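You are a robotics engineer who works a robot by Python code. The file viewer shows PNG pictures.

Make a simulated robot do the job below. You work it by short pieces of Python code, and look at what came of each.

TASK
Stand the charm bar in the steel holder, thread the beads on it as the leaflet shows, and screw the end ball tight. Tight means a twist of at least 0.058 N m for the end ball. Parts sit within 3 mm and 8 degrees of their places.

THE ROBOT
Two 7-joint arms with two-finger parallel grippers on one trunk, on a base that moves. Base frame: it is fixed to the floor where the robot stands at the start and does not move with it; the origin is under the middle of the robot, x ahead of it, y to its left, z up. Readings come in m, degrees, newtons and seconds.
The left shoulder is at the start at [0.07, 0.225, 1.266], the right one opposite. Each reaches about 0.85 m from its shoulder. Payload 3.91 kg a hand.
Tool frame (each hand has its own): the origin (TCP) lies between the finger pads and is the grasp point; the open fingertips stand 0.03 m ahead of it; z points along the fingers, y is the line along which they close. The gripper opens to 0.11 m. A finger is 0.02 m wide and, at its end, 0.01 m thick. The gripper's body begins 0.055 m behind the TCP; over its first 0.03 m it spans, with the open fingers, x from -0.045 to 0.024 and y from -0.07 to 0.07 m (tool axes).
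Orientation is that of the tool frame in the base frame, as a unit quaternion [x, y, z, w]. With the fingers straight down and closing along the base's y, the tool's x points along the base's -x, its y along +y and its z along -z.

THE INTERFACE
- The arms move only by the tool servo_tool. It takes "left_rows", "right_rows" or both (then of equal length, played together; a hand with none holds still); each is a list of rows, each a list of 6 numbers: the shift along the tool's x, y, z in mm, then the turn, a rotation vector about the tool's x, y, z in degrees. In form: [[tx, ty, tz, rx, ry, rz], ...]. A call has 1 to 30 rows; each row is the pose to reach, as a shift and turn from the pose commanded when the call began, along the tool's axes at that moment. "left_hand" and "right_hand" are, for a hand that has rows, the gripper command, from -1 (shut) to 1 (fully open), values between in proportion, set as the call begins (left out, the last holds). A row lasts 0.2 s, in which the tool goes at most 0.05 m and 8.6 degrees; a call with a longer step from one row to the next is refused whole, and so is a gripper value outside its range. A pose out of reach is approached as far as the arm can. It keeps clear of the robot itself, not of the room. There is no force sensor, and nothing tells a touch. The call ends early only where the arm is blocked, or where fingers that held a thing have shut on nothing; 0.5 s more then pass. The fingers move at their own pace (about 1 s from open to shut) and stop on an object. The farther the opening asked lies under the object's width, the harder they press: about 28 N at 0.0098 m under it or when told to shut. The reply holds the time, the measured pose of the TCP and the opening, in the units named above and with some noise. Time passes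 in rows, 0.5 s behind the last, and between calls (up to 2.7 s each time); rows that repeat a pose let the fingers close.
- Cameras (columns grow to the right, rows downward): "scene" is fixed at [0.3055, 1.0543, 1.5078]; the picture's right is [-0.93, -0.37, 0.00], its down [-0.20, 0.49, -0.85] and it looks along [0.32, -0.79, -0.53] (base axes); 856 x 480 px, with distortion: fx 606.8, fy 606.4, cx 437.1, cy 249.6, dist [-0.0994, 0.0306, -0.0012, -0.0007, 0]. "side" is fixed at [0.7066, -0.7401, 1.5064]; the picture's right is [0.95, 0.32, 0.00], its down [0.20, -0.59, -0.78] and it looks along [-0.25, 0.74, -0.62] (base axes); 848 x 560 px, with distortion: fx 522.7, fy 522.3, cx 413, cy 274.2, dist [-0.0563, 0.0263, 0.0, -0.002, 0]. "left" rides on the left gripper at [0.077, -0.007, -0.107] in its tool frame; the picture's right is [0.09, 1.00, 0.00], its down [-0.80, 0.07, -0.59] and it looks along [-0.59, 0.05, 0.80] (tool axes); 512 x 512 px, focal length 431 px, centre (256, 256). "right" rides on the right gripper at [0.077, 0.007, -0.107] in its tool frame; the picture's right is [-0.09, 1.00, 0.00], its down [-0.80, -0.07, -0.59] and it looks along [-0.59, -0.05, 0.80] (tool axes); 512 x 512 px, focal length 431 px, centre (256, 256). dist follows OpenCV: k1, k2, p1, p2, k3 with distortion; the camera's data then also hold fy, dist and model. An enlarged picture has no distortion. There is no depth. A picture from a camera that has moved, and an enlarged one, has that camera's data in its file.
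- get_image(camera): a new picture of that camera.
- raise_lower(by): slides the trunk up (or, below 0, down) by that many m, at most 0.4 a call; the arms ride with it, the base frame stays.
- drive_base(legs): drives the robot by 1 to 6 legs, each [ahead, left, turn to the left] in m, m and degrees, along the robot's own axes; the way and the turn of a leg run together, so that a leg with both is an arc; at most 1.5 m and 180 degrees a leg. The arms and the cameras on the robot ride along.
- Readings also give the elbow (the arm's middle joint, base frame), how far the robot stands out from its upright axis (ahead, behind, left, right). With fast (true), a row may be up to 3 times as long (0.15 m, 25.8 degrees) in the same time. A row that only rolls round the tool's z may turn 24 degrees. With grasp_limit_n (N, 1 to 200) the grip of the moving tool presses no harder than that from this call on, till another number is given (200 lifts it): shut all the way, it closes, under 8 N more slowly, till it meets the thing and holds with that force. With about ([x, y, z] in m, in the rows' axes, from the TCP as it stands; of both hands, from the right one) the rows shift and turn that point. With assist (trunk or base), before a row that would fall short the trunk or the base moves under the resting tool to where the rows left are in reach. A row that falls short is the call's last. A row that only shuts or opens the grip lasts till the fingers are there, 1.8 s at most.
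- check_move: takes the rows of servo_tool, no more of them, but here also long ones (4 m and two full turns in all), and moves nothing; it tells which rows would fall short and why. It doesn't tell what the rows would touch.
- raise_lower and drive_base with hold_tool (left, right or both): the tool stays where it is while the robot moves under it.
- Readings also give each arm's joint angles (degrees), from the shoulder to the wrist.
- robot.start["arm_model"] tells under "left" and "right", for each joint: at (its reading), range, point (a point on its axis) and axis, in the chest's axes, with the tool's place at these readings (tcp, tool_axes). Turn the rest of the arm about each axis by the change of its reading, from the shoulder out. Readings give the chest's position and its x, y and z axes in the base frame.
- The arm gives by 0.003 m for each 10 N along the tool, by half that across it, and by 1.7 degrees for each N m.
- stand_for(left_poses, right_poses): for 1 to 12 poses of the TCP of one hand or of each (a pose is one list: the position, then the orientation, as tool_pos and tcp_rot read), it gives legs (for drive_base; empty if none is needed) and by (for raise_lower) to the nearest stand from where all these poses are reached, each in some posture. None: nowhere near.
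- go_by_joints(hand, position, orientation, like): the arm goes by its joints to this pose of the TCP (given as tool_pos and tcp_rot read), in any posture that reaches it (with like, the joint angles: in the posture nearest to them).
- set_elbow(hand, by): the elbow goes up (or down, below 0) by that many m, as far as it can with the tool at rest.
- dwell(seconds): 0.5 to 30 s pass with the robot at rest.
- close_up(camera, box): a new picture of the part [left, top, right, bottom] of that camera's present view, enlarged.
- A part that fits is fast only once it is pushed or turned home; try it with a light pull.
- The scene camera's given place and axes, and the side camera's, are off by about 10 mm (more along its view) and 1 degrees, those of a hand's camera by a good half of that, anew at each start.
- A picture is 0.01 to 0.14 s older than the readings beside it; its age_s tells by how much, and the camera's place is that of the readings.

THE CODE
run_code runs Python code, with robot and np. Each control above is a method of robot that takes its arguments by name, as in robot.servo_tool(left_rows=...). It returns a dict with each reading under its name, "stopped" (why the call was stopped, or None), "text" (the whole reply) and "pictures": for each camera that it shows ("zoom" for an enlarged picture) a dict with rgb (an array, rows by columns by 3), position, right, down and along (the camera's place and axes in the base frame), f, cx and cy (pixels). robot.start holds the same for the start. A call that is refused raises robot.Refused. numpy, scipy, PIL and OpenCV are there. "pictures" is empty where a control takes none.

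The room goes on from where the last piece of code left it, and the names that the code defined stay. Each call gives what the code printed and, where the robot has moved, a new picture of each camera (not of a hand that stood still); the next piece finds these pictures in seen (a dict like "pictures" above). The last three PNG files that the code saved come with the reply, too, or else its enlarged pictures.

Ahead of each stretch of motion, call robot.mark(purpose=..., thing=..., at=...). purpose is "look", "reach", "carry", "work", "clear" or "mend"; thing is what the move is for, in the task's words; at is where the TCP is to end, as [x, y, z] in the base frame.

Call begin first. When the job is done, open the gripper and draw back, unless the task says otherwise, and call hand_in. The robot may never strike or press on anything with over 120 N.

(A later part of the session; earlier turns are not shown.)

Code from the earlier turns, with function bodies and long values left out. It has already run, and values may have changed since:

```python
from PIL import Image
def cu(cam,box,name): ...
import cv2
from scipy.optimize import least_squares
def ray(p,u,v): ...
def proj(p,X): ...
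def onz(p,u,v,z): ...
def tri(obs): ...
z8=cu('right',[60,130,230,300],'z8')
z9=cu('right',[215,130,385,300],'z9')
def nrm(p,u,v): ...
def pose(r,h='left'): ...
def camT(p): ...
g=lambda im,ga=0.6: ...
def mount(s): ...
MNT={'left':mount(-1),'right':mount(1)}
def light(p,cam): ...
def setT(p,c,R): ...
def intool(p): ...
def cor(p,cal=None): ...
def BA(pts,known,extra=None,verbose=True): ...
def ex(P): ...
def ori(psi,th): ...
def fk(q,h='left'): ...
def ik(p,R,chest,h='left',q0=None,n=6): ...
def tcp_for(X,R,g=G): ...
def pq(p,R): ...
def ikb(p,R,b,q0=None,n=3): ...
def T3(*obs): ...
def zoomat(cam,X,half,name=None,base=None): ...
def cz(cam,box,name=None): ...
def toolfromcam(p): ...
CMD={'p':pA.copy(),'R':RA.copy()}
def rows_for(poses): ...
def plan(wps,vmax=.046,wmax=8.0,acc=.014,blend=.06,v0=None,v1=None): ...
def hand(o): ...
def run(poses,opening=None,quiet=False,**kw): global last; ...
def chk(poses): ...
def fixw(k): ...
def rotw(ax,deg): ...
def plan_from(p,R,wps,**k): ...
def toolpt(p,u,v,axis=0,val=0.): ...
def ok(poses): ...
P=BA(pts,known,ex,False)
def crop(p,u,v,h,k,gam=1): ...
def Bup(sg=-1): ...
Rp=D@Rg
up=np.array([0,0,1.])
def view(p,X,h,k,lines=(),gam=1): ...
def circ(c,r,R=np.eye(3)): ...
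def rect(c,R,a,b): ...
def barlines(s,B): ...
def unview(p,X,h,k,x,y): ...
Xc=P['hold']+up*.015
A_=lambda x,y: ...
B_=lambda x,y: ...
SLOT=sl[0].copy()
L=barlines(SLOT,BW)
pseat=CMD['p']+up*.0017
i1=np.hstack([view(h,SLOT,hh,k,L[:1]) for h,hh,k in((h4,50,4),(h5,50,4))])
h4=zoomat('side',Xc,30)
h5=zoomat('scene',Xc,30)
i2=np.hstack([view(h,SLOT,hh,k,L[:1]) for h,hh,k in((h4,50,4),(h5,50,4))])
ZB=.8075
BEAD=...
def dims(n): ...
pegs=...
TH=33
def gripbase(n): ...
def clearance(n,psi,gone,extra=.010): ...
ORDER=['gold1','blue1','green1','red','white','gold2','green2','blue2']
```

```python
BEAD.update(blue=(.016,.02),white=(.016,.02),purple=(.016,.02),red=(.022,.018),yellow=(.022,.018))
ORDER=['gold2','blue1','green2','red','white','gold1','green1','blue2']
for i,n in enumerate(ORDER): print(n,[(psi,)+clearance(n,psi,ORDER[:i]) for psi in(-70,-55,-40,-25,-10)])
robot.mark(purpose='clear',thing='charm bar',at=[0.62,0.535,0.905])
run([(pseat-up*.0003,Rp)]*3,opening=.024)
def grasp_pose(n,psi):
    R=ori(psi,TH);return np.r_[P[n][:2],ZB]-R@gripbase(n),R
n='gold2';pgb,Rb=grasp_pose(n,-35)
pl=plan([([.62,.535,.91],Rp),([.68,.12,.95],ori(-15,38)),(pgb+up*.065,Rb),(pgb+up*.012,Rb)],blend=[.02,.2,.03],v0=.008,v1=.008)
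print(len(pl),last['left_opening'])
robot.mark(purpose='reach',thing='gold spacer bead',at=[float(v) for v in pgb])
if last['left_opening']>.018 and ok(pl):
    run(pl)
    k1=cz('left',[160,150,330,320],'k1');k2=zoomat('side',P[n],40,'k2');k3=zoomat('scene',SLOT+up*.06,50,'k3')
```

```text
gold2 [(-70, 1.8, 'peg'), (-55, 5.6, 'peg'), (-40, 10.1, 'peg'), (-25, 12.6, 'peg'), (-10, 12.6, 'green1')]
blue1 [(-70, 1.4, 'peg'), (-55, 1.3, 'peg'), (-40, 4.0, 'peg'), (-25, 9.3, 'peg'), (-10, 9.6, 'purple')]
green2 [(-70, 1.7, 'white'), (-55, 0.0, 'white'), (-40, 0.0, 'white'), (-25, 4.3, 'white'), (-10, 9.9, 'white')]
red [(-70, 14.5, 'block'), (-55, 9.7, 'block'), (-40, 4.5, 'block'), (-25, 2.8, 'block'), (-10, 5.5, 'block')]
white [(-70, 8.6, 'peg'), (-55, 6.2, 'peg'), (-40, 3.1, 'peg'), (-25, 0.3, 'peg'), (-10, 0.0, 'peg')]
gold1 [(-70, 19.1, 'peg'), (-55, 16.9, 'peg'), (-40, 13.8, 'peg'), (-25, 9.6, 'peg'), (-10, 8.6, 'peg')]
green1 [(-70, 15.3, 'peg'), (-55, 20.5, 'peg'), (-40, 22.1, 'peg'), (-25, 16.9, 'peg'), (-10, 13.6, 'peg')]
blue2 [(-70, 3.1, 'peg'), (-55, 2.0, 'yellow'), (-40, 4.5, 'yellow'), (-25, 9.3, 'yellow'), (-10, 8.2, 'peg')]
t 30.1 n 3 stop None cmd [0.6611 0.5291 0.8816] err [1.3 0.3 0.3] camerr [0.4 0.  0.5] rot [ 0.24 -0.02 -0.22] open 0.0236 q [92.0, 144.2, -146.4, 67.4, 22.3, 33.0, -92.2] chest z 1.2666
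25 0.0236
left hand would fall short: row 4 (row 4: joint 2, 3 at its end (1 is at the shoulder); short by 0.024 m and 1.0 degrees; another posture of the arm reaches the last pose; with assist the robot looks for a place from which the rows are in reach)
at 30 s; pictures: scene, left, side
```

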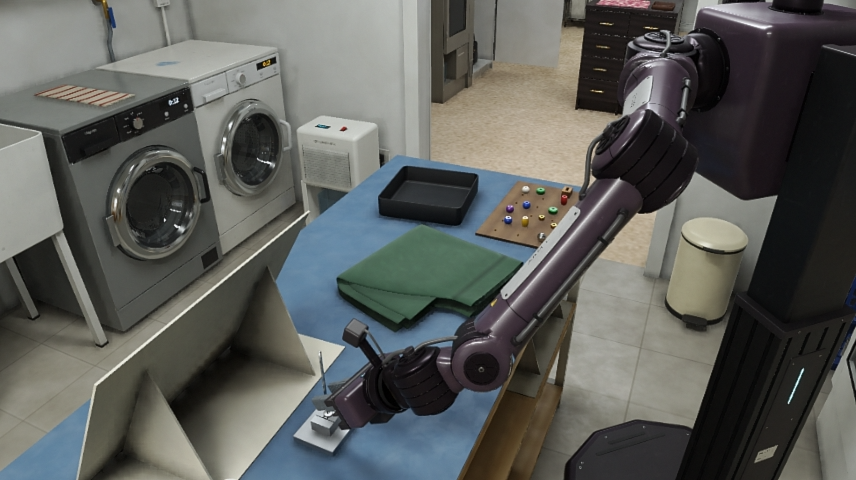

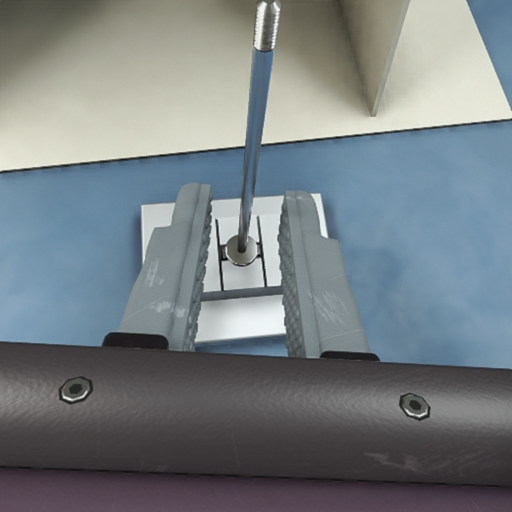

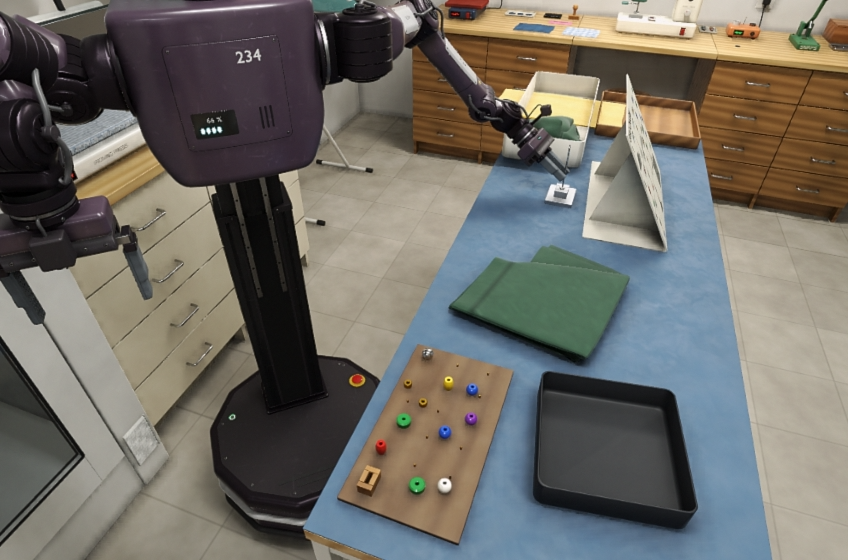

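```python
m1=cz('left',[130,170,330,370],'m1')
pl=plan([([.628,.533,.895],ori(-11.4,43)),([.68,.12,.95],ori(-15,36)),(pgb+up*.065,Rb),(pgb+up*.012,Rb)],blend=[.012,.2,.03],v0=.008,v1=.008)
print(len(pl),[(p+R@[.01,0,.03]).round(3) for p,R in pl[:7]])
if ok(pl):
    run(pl)
    k1=cz('left',[160,150,330,320],'k1');k2=zoomat('side',P[n],40,'k2');print(proj(cor(k1),P[n]))
    Image.fromarray(np.hstack([m1['rgb'],k1['rgb']])).save('m1.png')
    import os;os.remove('k1.png')
    k3=zoomat('scene',SLOT+up*.06,42,'k3')
```

```text
26 [array([0.689, 0.523, 0.873]), array([0.683, 0.524, 0.874]), array([0.673, 0.525, 0.876]), array([0.66 , 0.525, 0.879]), array([0.659, 0.497, 0.884]), array([0.664, 0.456, 0.889]), array([0.669, 0.412, 0.894])]
t 36.2 n 26 stop None cmd [ 0.5356 -0.2296  0.8521] err [1.8 1.7 0.4] camerr [1.4 0.8 0.5] rot [0.26 0.18 0.05] open 0.0236 q [52.9, 48.0, -84.3, 112.0, -59.2, -61.6, -29.5] chest z 1.2677
[265.2945 249.342 ]
at 36 s; pictures: scene, left, side, k2.png, m1.png, k3.png
```

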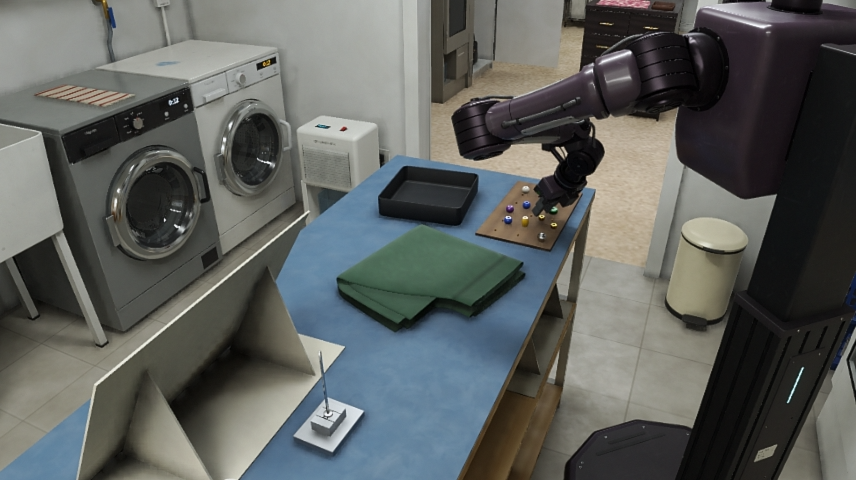

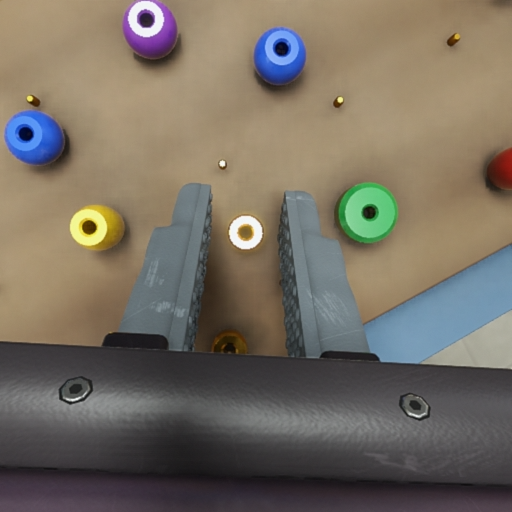

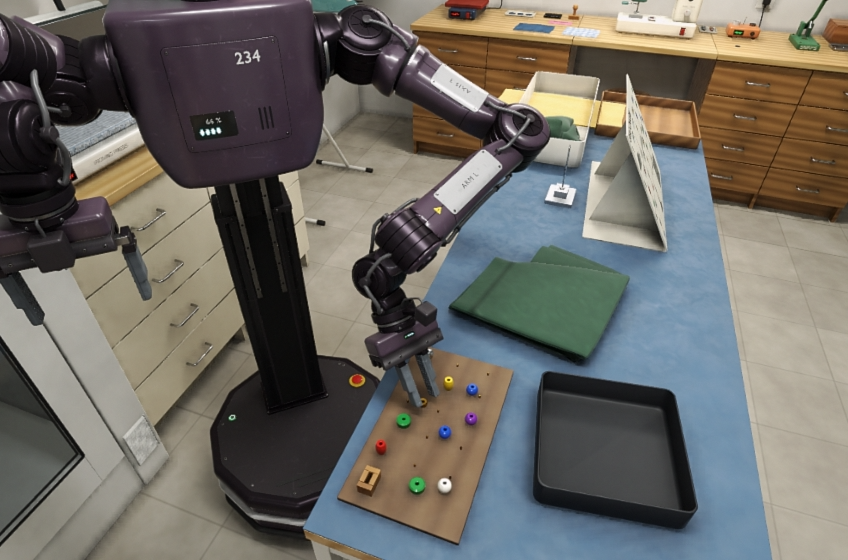

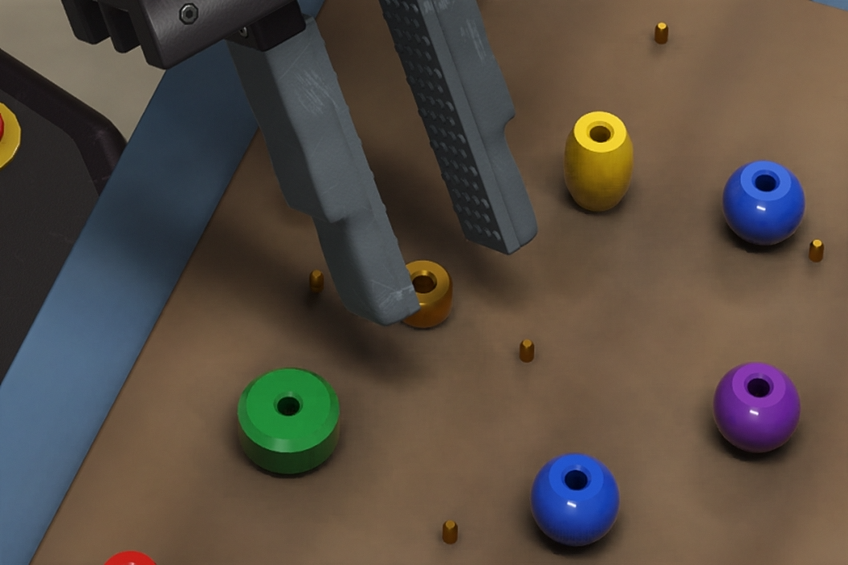

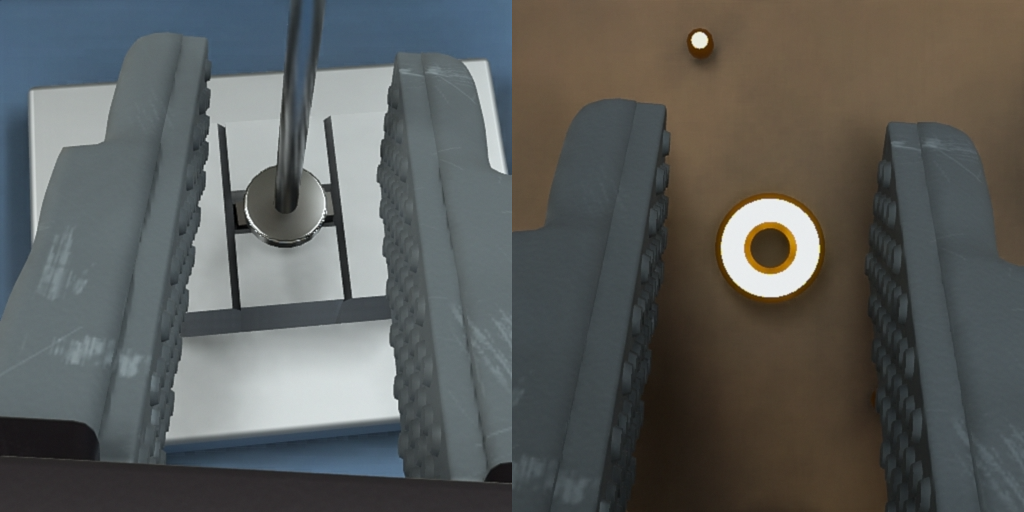

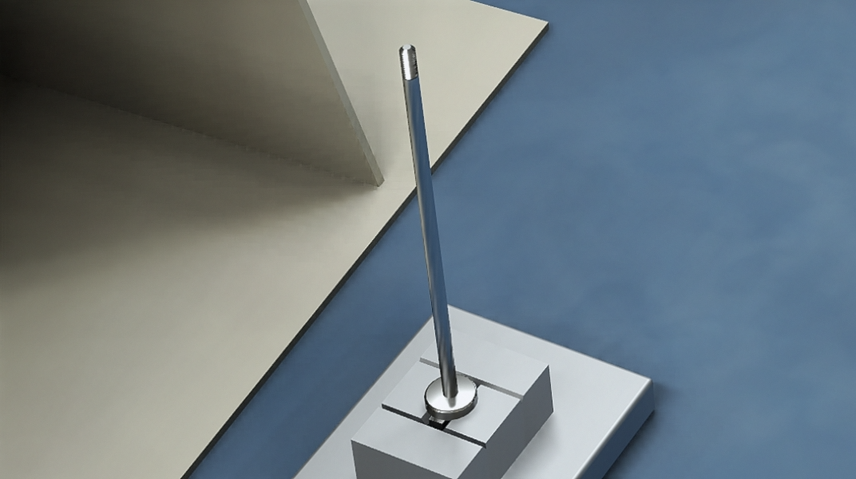

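```python
def atcmd(p): return cor(setT(p,CMD['p']+CMD['R']@MNT['left'][0],CMD['R']@MNT['left'][1]))
fp=dict(seen['left']);fp['cam']='left';q=atcmd(fp)
obs={'yellow':(88.5,227.5),'green1':(370,212.5),'blue1':(282,48),'purple':(146,19),'blue2':(25.5,134),'gold2':(245.7,232.2)}
s=least_squares(lambda t:np.concatenate([proj(q,P[k]-t)-uv for k,uv in obs.items()]),np.zeros(3),x_scale=1e-3);print('hand offset',s.x*1e3,s.fun.round(1))
X=onz(atcmd(k1),258.5,248,P[n][2]-s.x[2]);print(X,(X-P[n])*1e3)
pc=CMD['p']+s.x;print('side corners',[proj(cor(k2),pc+Rb@[sx*.0095,-.0118,.0297]) for sx in(1,-1)])
k4=zoomat('side',SLOT+up*.06,30,'k4')
```

```text
hand offset [0.8665 0.259  0.6093] [ 0.2 -0.7  0.2  0.1 -0.1  0.5  0.2  0.3 -0.5 -0.7  0.1  0.6]
[ 0.5426 -0.2354  0.8162] [-0.7351 -0.3557 -0.6093]
side corners [array([505.9047, 254.1953]), array([463.13  , 238.0058])]
at 36 s; pictures: k4.png
```

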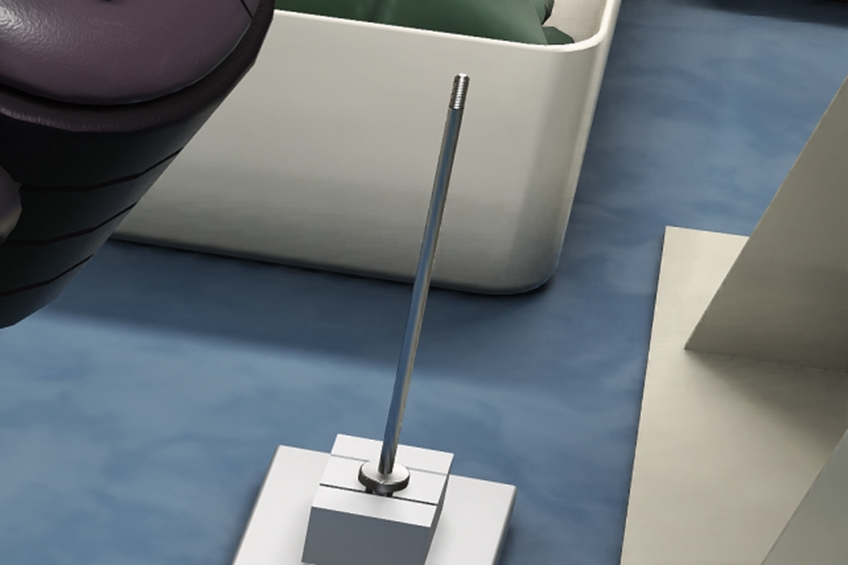

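```python
TIP=T3((k4,461,76),(k3,407,48))[0];FL=T3((k4,384.5,473),(k3,451,394))[0];print(TIP,FL)
p=np.r_[X[:2],ZB-s.x[2]]-Rb@gripbase(n)
run(plan([(p,Rb)],acc=.006))
run([(p,Rb)],opening=0,grasp_limit_n=20)
BOX=[202,190,290,278]
k1=cz('left',BOX,'k1');k2=zoomat('side',P[n],30,'k2')
```

```text
[0.683  0.5237 0.9512] [0.683  0.5233 0.8313]
t 37.3 n 3 stop None cmd [ 0.5349 -0.23    0.8395] err [ 1.1 -0.1 -1. ] camerr [ 0.4  1.  -0.1] rot [ 0.26  0.21 -0.11] open 0.0236 q [52.8, 47.8, -86.8, 110.6, -54.1, -61.7, -32.8] chest z 1.2677
t 38.8 n 1 stop None cmd [ 0.5349 -0.23    0.8395] err [ 2.3  0.4 -0.3] camerr [0.7 0.5 0.5] rot [ 0.1   0.06 -0.05] open 0.0126 q [52.9, 48.0, -87.0, 110.7, -53.2, -61.7, -33.3] chest z 1.2677
at 39 s; pictures: scene, left, side, k1.png, k2.png
```

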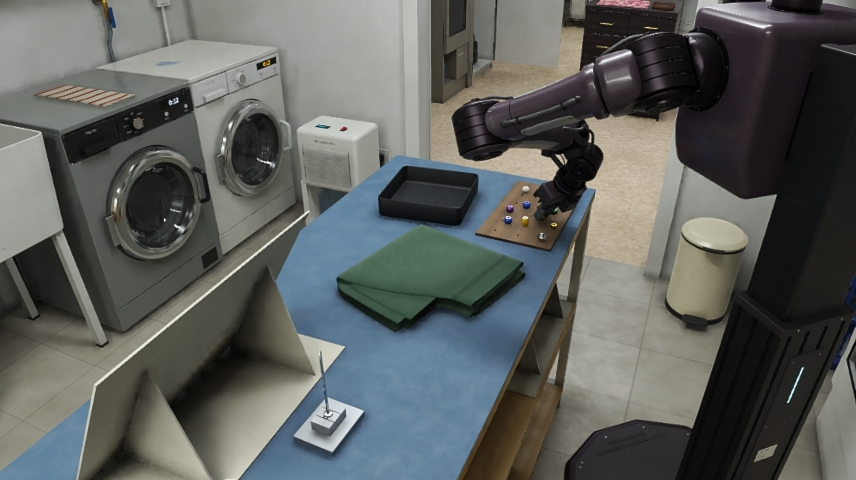

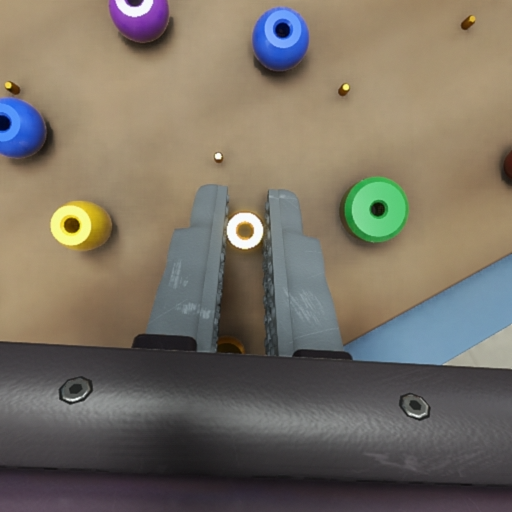

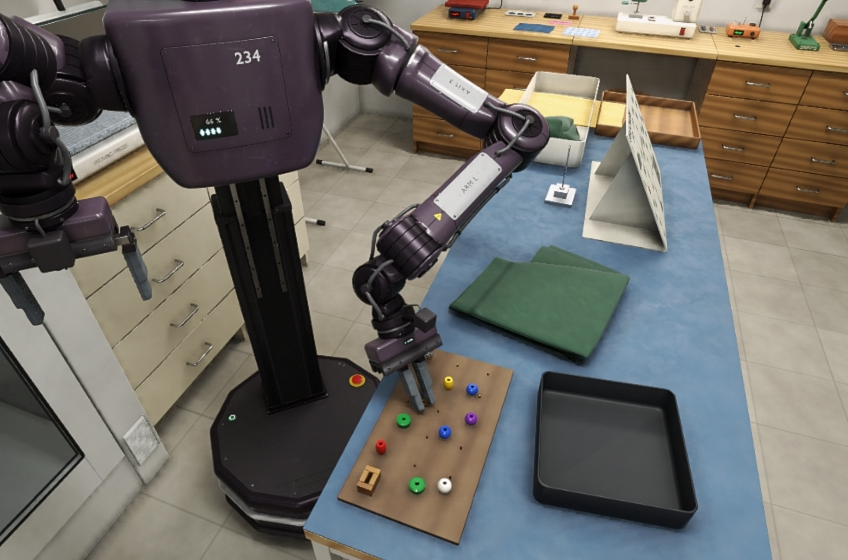

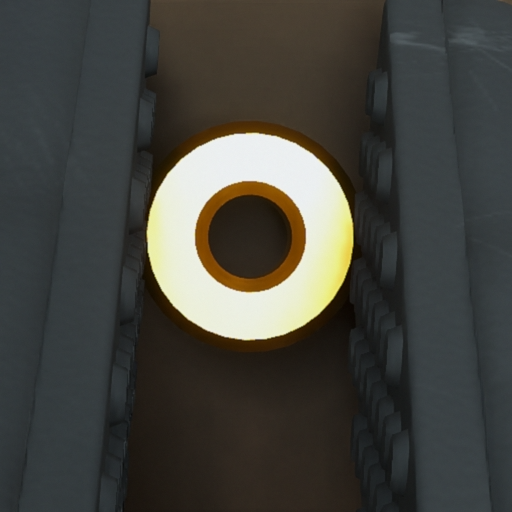

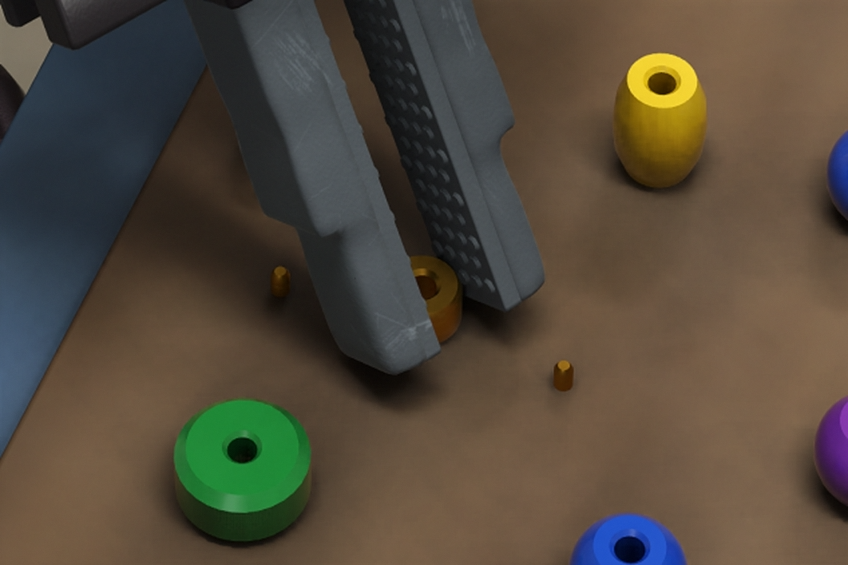

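```python
RH=ori(55,TH)
NAME={'gold':'gold spacer bead','blue':'blue bead','green':'green bead','red':'red bead','white':'white bead'}
nm=lambda n:NAME[n.rstrip('12')]
STACK=[FL[2]+.0005]
TIPC=TIP.copy()   # tip in commanded coordinates
def fl3(p): return [round(float(v),4) for v in p]
def carry(n,psi,gap=.006):
    p0=CMD['p'].copy();R0=CMD['R'];ph=TIPC+up*gap-RH@gripbase(n)
    pl=plan([(p0+up*.055,R0),([.70,.12,.975],ori((psi+55)/2,TH)),(ph+up*.022,RH),(ph,RH)],blend=[.027,.2,.02],v0=.008,v1=.008,vmax=.044)
    robot.mark(purpose='carry',thing=nm(n),at=fl3(np.r_[TIPC[:2],STACK[-1]]-RH@gripbase(n)))
    assert ok(pl)
    run(pl)
def look(gam=.8):
    global k1,k2,k3
    k1=cz('left',BOX);k2=zoomat('side',TIP,30);k3=zoomat('scene',TIP,30)
    Image.fromarray(np.hstack([g(k1['rgb'],gam),view(k2,TIP+up*.006,64,4,gam=gam),view(k3,TIP+up*.006,128,2,gam=gam)])).save('look.png')
carry(n,-35);look();print(proj(atcmd(k1),TIPC))
```

```text
t 44.3 n 25 stop None cmd [0.6776 0.516  0.9898] err [ 2.9 -0.3  0.5] camerr [1.4 0.9 1.5] rot [-0.02 -0.06  0.22] open 0.0126 q [55.2, 139.9, -104.1, 97.5, -36.7, -9.6, -21.6] chest z 1.2648
[243.6073 239.6756]
at 44 s; pictures: scene, left, side, look.png
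```

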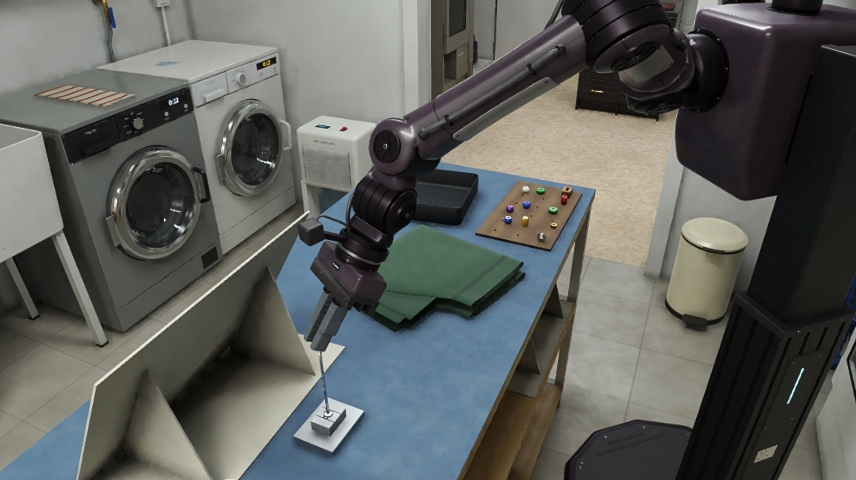

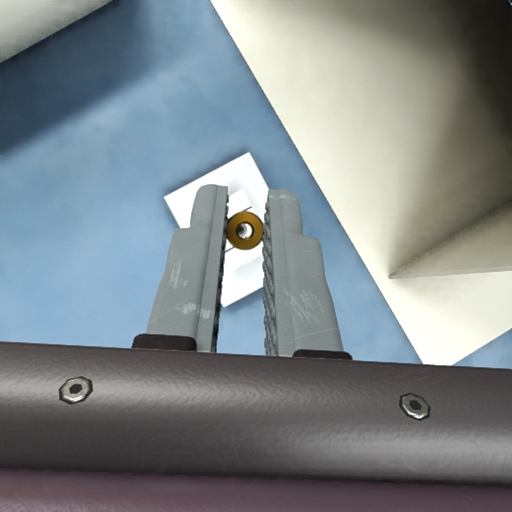

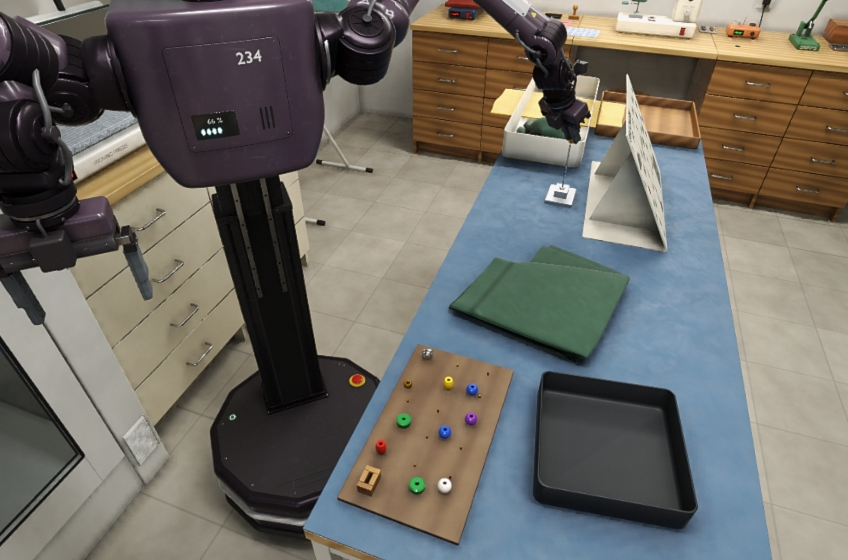

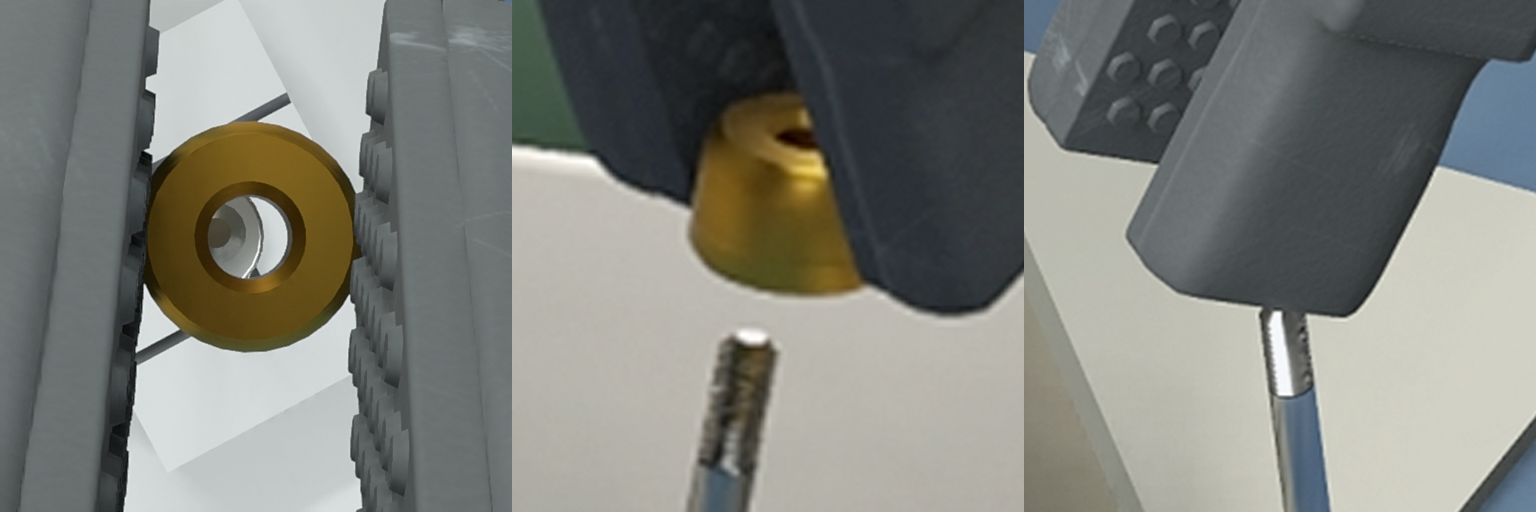

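```python
def offset(n,bead_uv,tip_uv,dz=.001):
    q=atcmd(k1);zb=(CMD['p']+CMD['R']@gripbase(n))[2]
    b=onz(q,*bead_uv,zb+dims(n)[0]);t=onz(q,*tip_uv,TIP[2]-dz);d=t-b;d[2]=0
    print('bead',b,'tip',t,'d',d*1e3);return d
d=offset(n,(250.5,236.5),(215,233))
run([(CMD['p']+d-up*.003,RH),(CMD['p']+d-up*.005,RH)]);look()
```

```text
bead [0.6831 0.5238 0.9662] tip [0.6816 0.5251 0.9502] d [-1.5059  1.2413  0.    ]
t 45.7 n 2 stop None cmd [0.6761 0.5172 0.9848] err [1.2 0.2 1.5] camerr [-0.1  0.2  2.2] rot [-0.07  0.18  0.23] open 0.0126 q [55.5, 139.8, -105.0, 97.6, -36.0, -9.9, -21.7] chest z 1.2648
at 46 s; pictures: scene, left, side, look.png
```

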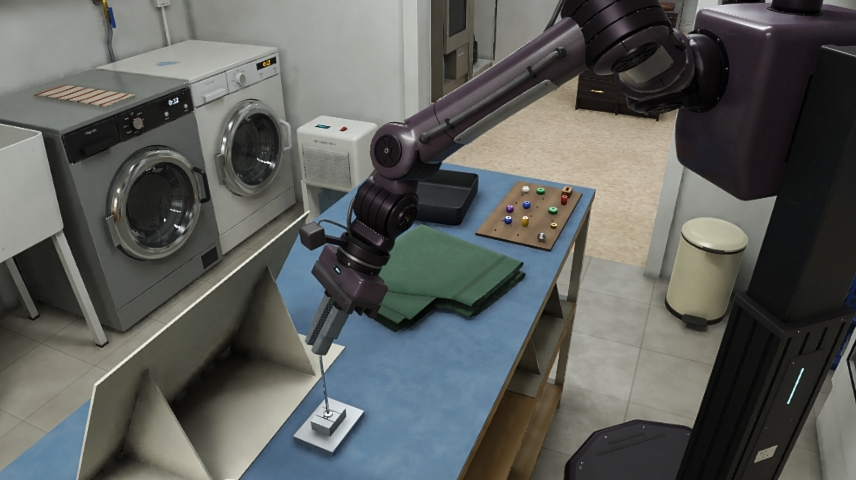

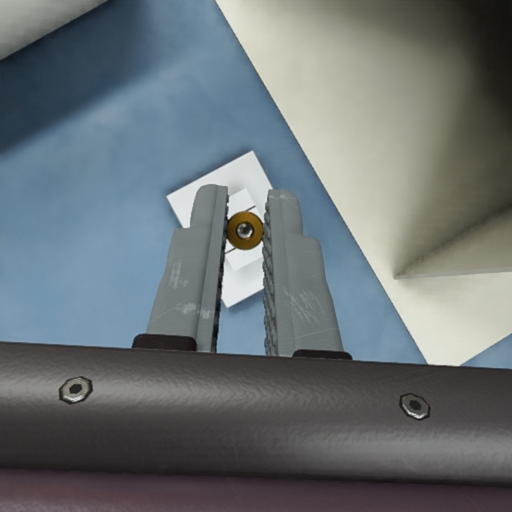

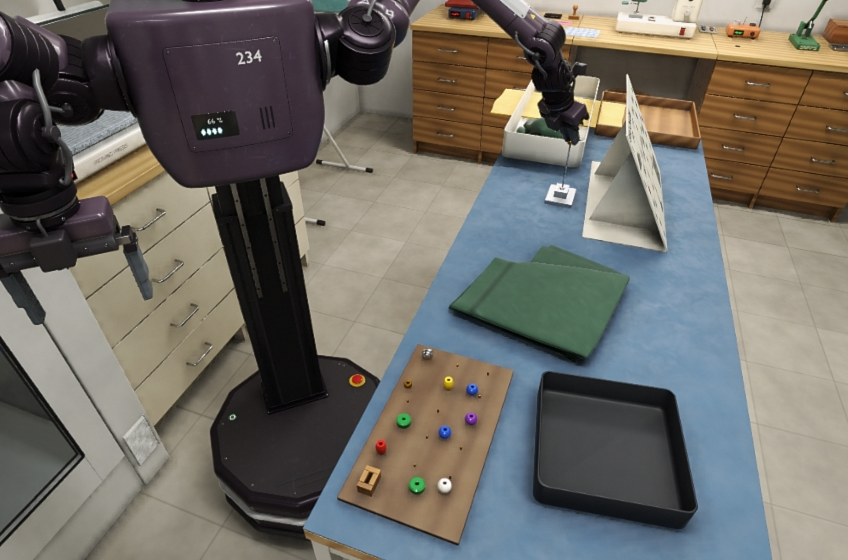

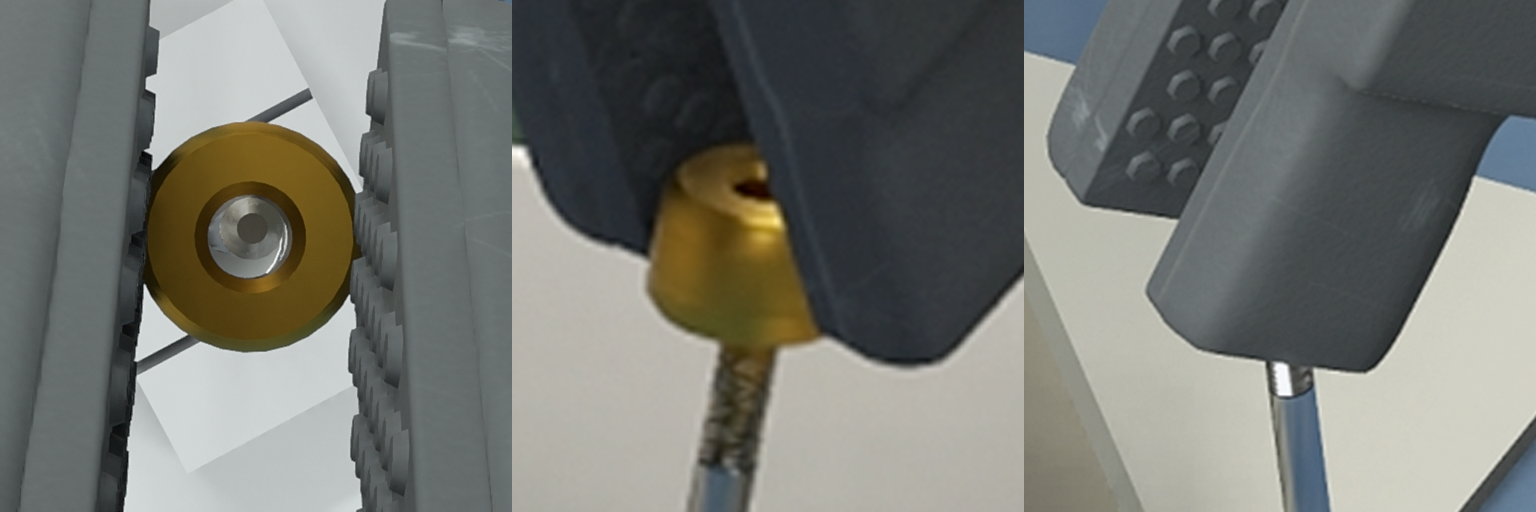

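```python
d=offset(n,(250.5,236.5),(252,227),.0015)
def thread(n,d):
    p0=CMD['p'].copy();zb=(p0+RH@gripbase(n))[2];D_=zb-STACK[-1]
    ent=zb-TIP[2]+.008
    zs=[];z=0;v=.003
    while z<D_-1e-9:
        v=.004 if z<ent else min(v+.005,.02)
        v=min(v,max(.003,np.sqrt(2*.004*(D_-z))-.002));z=min(z+v,D_);zs.append(z)
    pl=[(p0+d-up*z,RH) for z in zs]
    robot.mark(purpose='carry',thing=nm(n),at=fl3(pl[-1][0]))
    assert ok(pl);run(pl)
def look2(gam=.8):
    global k1,k2,k3
    X=np.r_[FL[:2],.89]
    k1=cz('left',BOX);k2=zoomat('side',X,32);k3=zoomat('scene',X,50)
    Image.fromarray(np.hstack([g(k1['rgb'],gam),view(k2,X-up*.008,256,1,gam=gam)[:,100:412],view(k3,X-up*.008,256,1,gam=gam)[:,100:412]])).save('look.png')
thread(n,d*.7);look2()
```

```text
bead [0.6816 0.5251 0.9612] tip [0.6823 0.5254 0.9497] d [0.6898 0.3515 0.    ]
t 48.5 n 12 stop None cmd [0.6765 0.5175 0.8644] err [1.6 1.4 1.6] camerr [-0.   0.2  0.1] rot [-0.01 -0.04  0.26] open 0.0126 q [67.6, 125.7, -127.4, 86.7, -23.1, -15.5, -20.4] chest z 1.2668
at 48 s; pictures: scene, left, side, look.png
```

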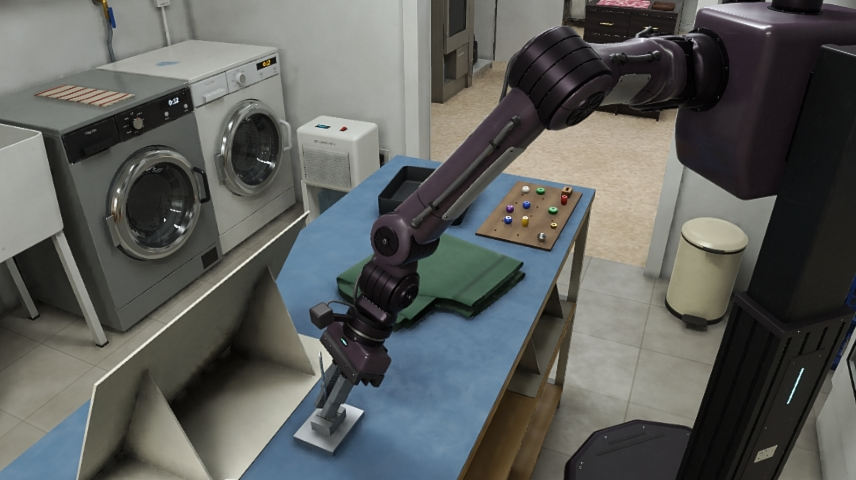

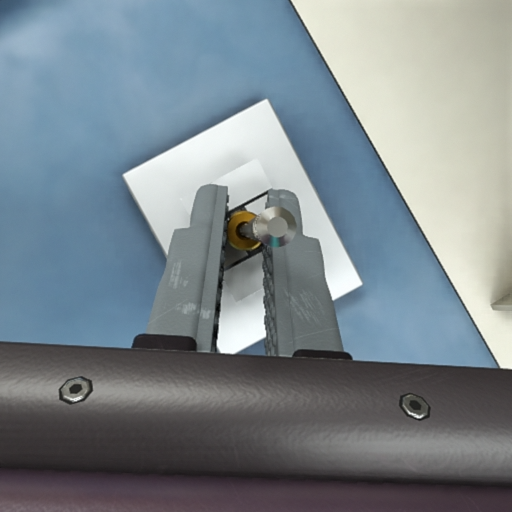

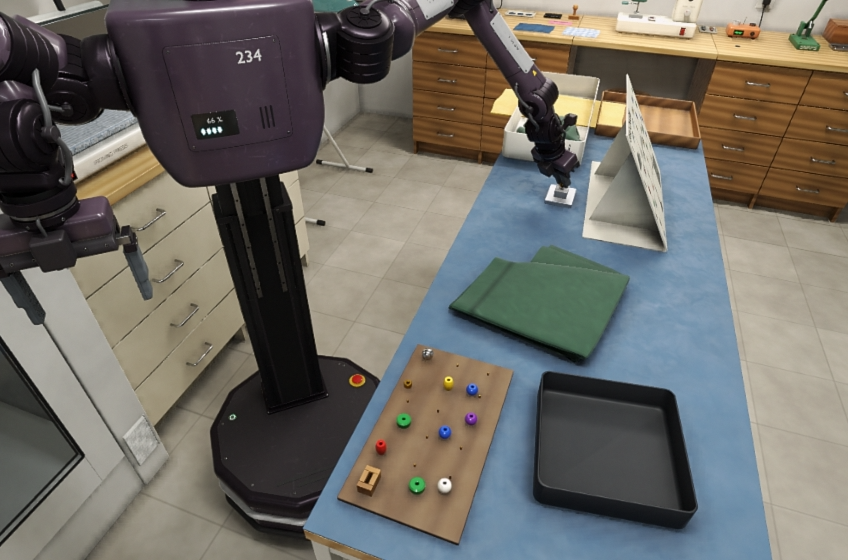

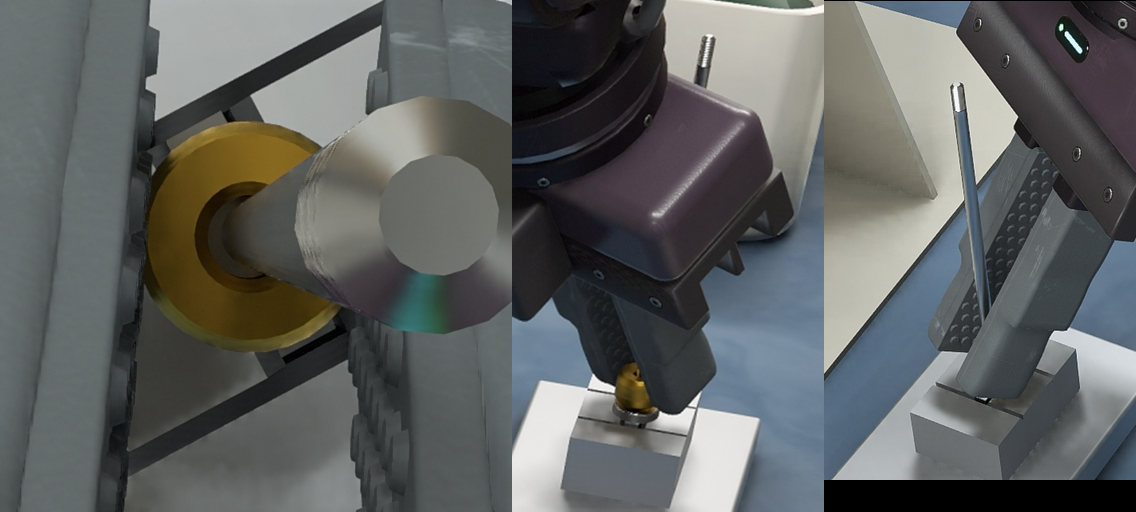

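```python
TIPC=np.r_[(CMD['p']+RH@gripbase(n))[:2]+[-.0002,-.0001],TIP[2]-.001];print(TIPC)
STACK.append(STACK[-1]+dims(n)[0])
OFFB=np.array([.0008,.0003,.0005])
def findhole(pic,uv0,r0,rng=40):
    # centre of the circle of radius ~r0 with the strongest radial edge
    im=cv2.GaussianBlur(np.sqrt(pic['rgb'].astype(np.float32)),(0,0),1.2);t=np.linspace(0,2*np.pi,72,endpoint=False)
    def sc(u,v,r):
        f=lambda rr:cv2.remap(im,(u[:,None]+rr*np.cos(t)).astype(np.float32),(v[:,None]+rr*np.sin(t)).astype(np.float32),cv2.INTER_LINEAR)
        return np.sqrt(np.linalg.norm(f(r+1.5)-f(r-1.5),axis=2)).mean(1)
    U,V=[x.ravel() for x in np.meshgrid(uv0[0]+np.arange(-rng,rng+1),uv0[1]+np.arange(-rng,rng+1))]
    best=max(((s.max(),U[s.argmax()],V[s.argmax()],r) for r in np.arange(r0*.92,r0*1.08,1.) for s in[sc(U,V,r)]))
    return np.array(best[1:3]),best[3],best[0]
def nextbead(prev,n,psi):
    global k1,k2
    o=max(dims(n)[1]+.010,dims(prev)[1]+.008);p0=CMD['p'].copy()
    back=p0-.042*np.array([np.cos(np.radians(55)),np.sin(np.radians(55)),0])+up*.022
    pg,Rb=grasp_pose(n,psi);pg=pg-OFFB
    pl=plan([(back,RH),([.70,.12,.95],ori((psi+55)/2,TH)),(pg+up*.06,Rb),(pg,Rb)],blend=[.018,.2,.025],v0=.009,v1=.006)
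    assert ok(pl)
    robot.mark(purpose='clear',thing=nm(prev),at=fl3(back))
    r=run([(p0,RH)],opening=o);assert r['left_opening']>dims(prev)[1]+.004
    robot.mark(purpose='reach',thing=nm(n),at=fl3(pg))
    o2=dims(n)[1]+.010
    run(pl)
    return seebead(n)
def seebead(n):
    global k1,k2,k3
    k1=cz('left',BOX);q=atcmd(k1);top=CMD['p']+CMD['R']@gripbase(n)+up*dims(n)[0]
    uv0=proj(q,top);r0=.00255*q['f']/np.linalg.norm(top-q['position'])
    uv,r,s=findhole(k1,np.round(uv0),r0);d=onz(q,*uv,top[2])-top
    print('hole',uv,r,s,'expected',uv0,'d',d*1e3,'tool',CMD['R'].T@d*1e3)
    im=g(k1['rgb'],.8).copy();cv2.circle(im,(int(uv[0]),int(uv[1])),int(r),(255,0,255),1)
    k2=zoomat('side',P[n],30);X=np.r_[FL[:2],.89];k3=zoomat('scene',X,48)
    Image.fromarray(np.hstack([im,view(k2,P[n],128,2),view(k3,X,256,1)[:,130:382]])).save('look.png')
    return d
n='blue1';psi=-25;d=nextbead('gold2',n,psi)
```

```text
[0.6818 0.5251 0.9502]
t 49.2 n 1 stop None cmd [0.6765 0.5175 0.8644] err [1.9 0.9 1.6] camerr [ 0.3 -0.2  0.1] rot [-0.01  0.04  0.25] open 0.0306 q [67.6, 125.6, -127.3, 86.7, -23.3, -15.5, -20.4] chest z 1.2668
t 55.6 n 26 stop None cmd [ 0.5833 -0.2759  0.8398] err [ 2.8 -1.4 -0.1] camerr [ 2.1 -0.6  0.1] rot [ 0.2  -0.07  0.2 ] open 0.0306 q [77.1, 34.2, -110.1, 95.7, -60.1, -46.3, -6.6] chest z 1.2673
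hole [240. 250.] 43.65098275828779 1.991059 expected [253.45   230.1226] d [-0.7895  1.1338  0.    ] tool [-1.002  -0.6939 -0.6507]
at 56 s; pictures: scene, left, side, look.png
```

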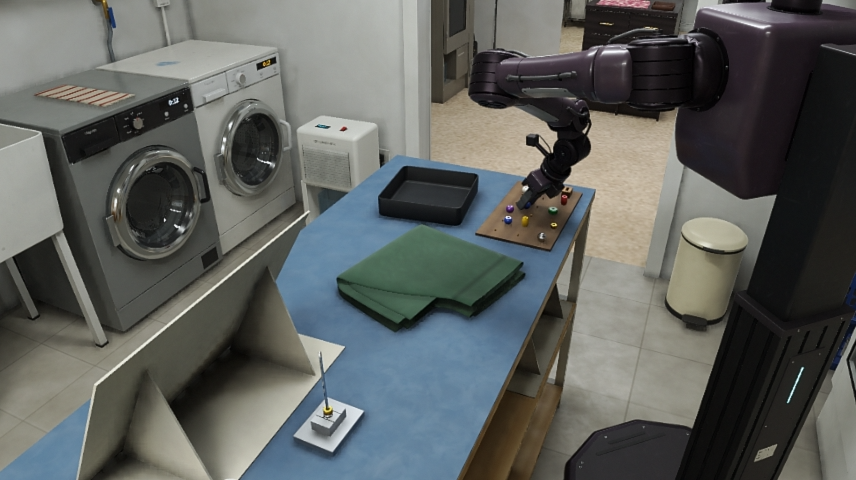

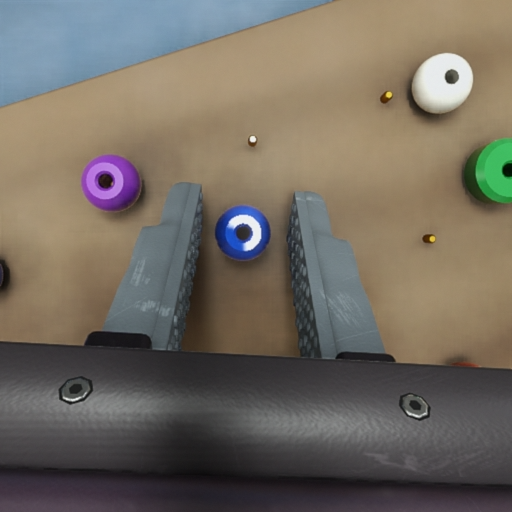

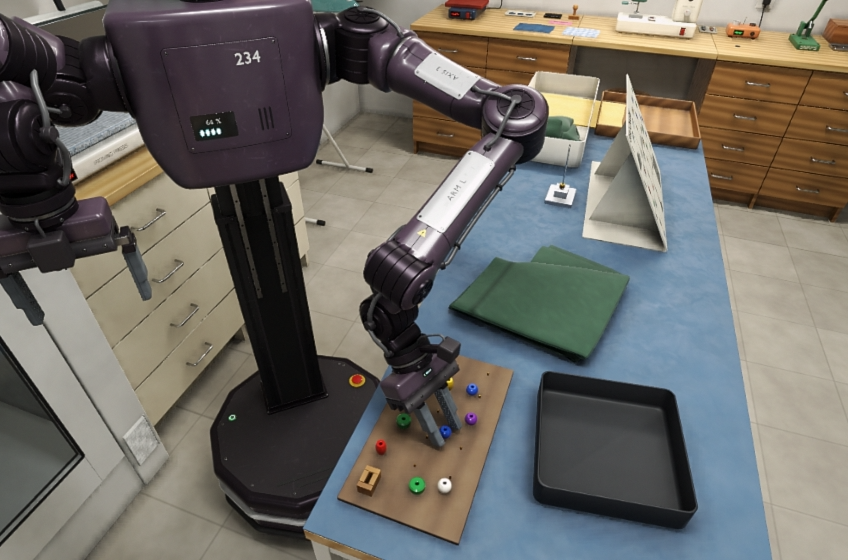

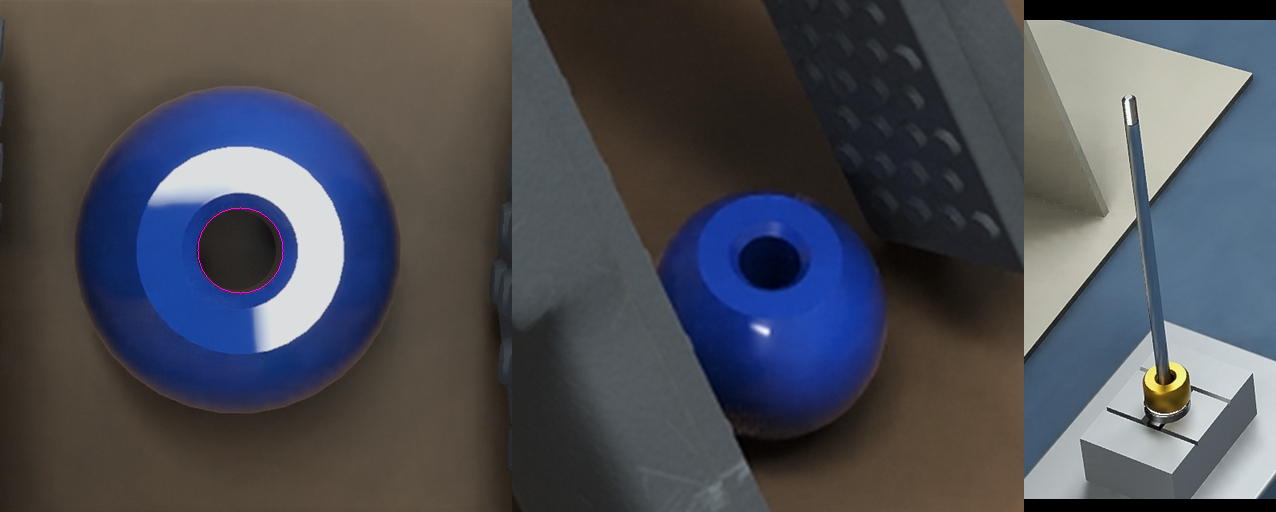

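```python
def grip(n,d):
    global HUV,k1,KG
    R=CMD['R'];p=CMD['p']+d
    r=run([(p,R)]*4,opening=0,grasp_limit_n=20)
    if r['left_opening']>dims(n)[1]: r=run([(p,R)],opening=0)
    assert dims(n)[1]-.004<r['left_opening']<dims(n)[1]
    k1=cz('left',BOX);KG=k1;q=atcmd(k1);top=CMD['p']+R@gripbase(n)+up*dims(n)[0]
    uv0=proj(q,top);HUV,r,s=findhole(k1,np.round(uv0),.00255*q['f']/np.linalg.norm(top-q['position']));print('held hole',HUV,r,s,uv0)
    Image.fromarray(g(k1['rgb'],.8)).save('grip.png')
    assert np.linalg.norm(HUV-uv0)<28
grip(n,d);carry(n,psi,.004);look()
```

```text
t 57.2 n 4 stop None cmd [ 0.5825 -0.2748  0.8398] err [3.5 0.3 1.2] camerr [ 2.5 -0.6  1.2] rot [-0.03 -0.13  0.11] open 0.0185 q [77.0, 34.5, -110.1, 96.2, -59.9, -46.7, -6.5] chest z 1.2673
held hole [253. 213.] 43.65098275828779 1.9386953 [253.45   230.1226]
t 63.6 n 26 stop None cmd [0.6761 0.517  0.987 ] err [ 1.6 -0.5  0.7] camerr [1.7 0.4 1.4] rot [-0.02 -0.02  0.04] open 0.0185 q [79.5, 145.0, -101.6, 95.4, -52.3, -20.2, -36.8] chest z 1.266
at 64 s; pictures: scene, left, side, grip.png, look.png
```

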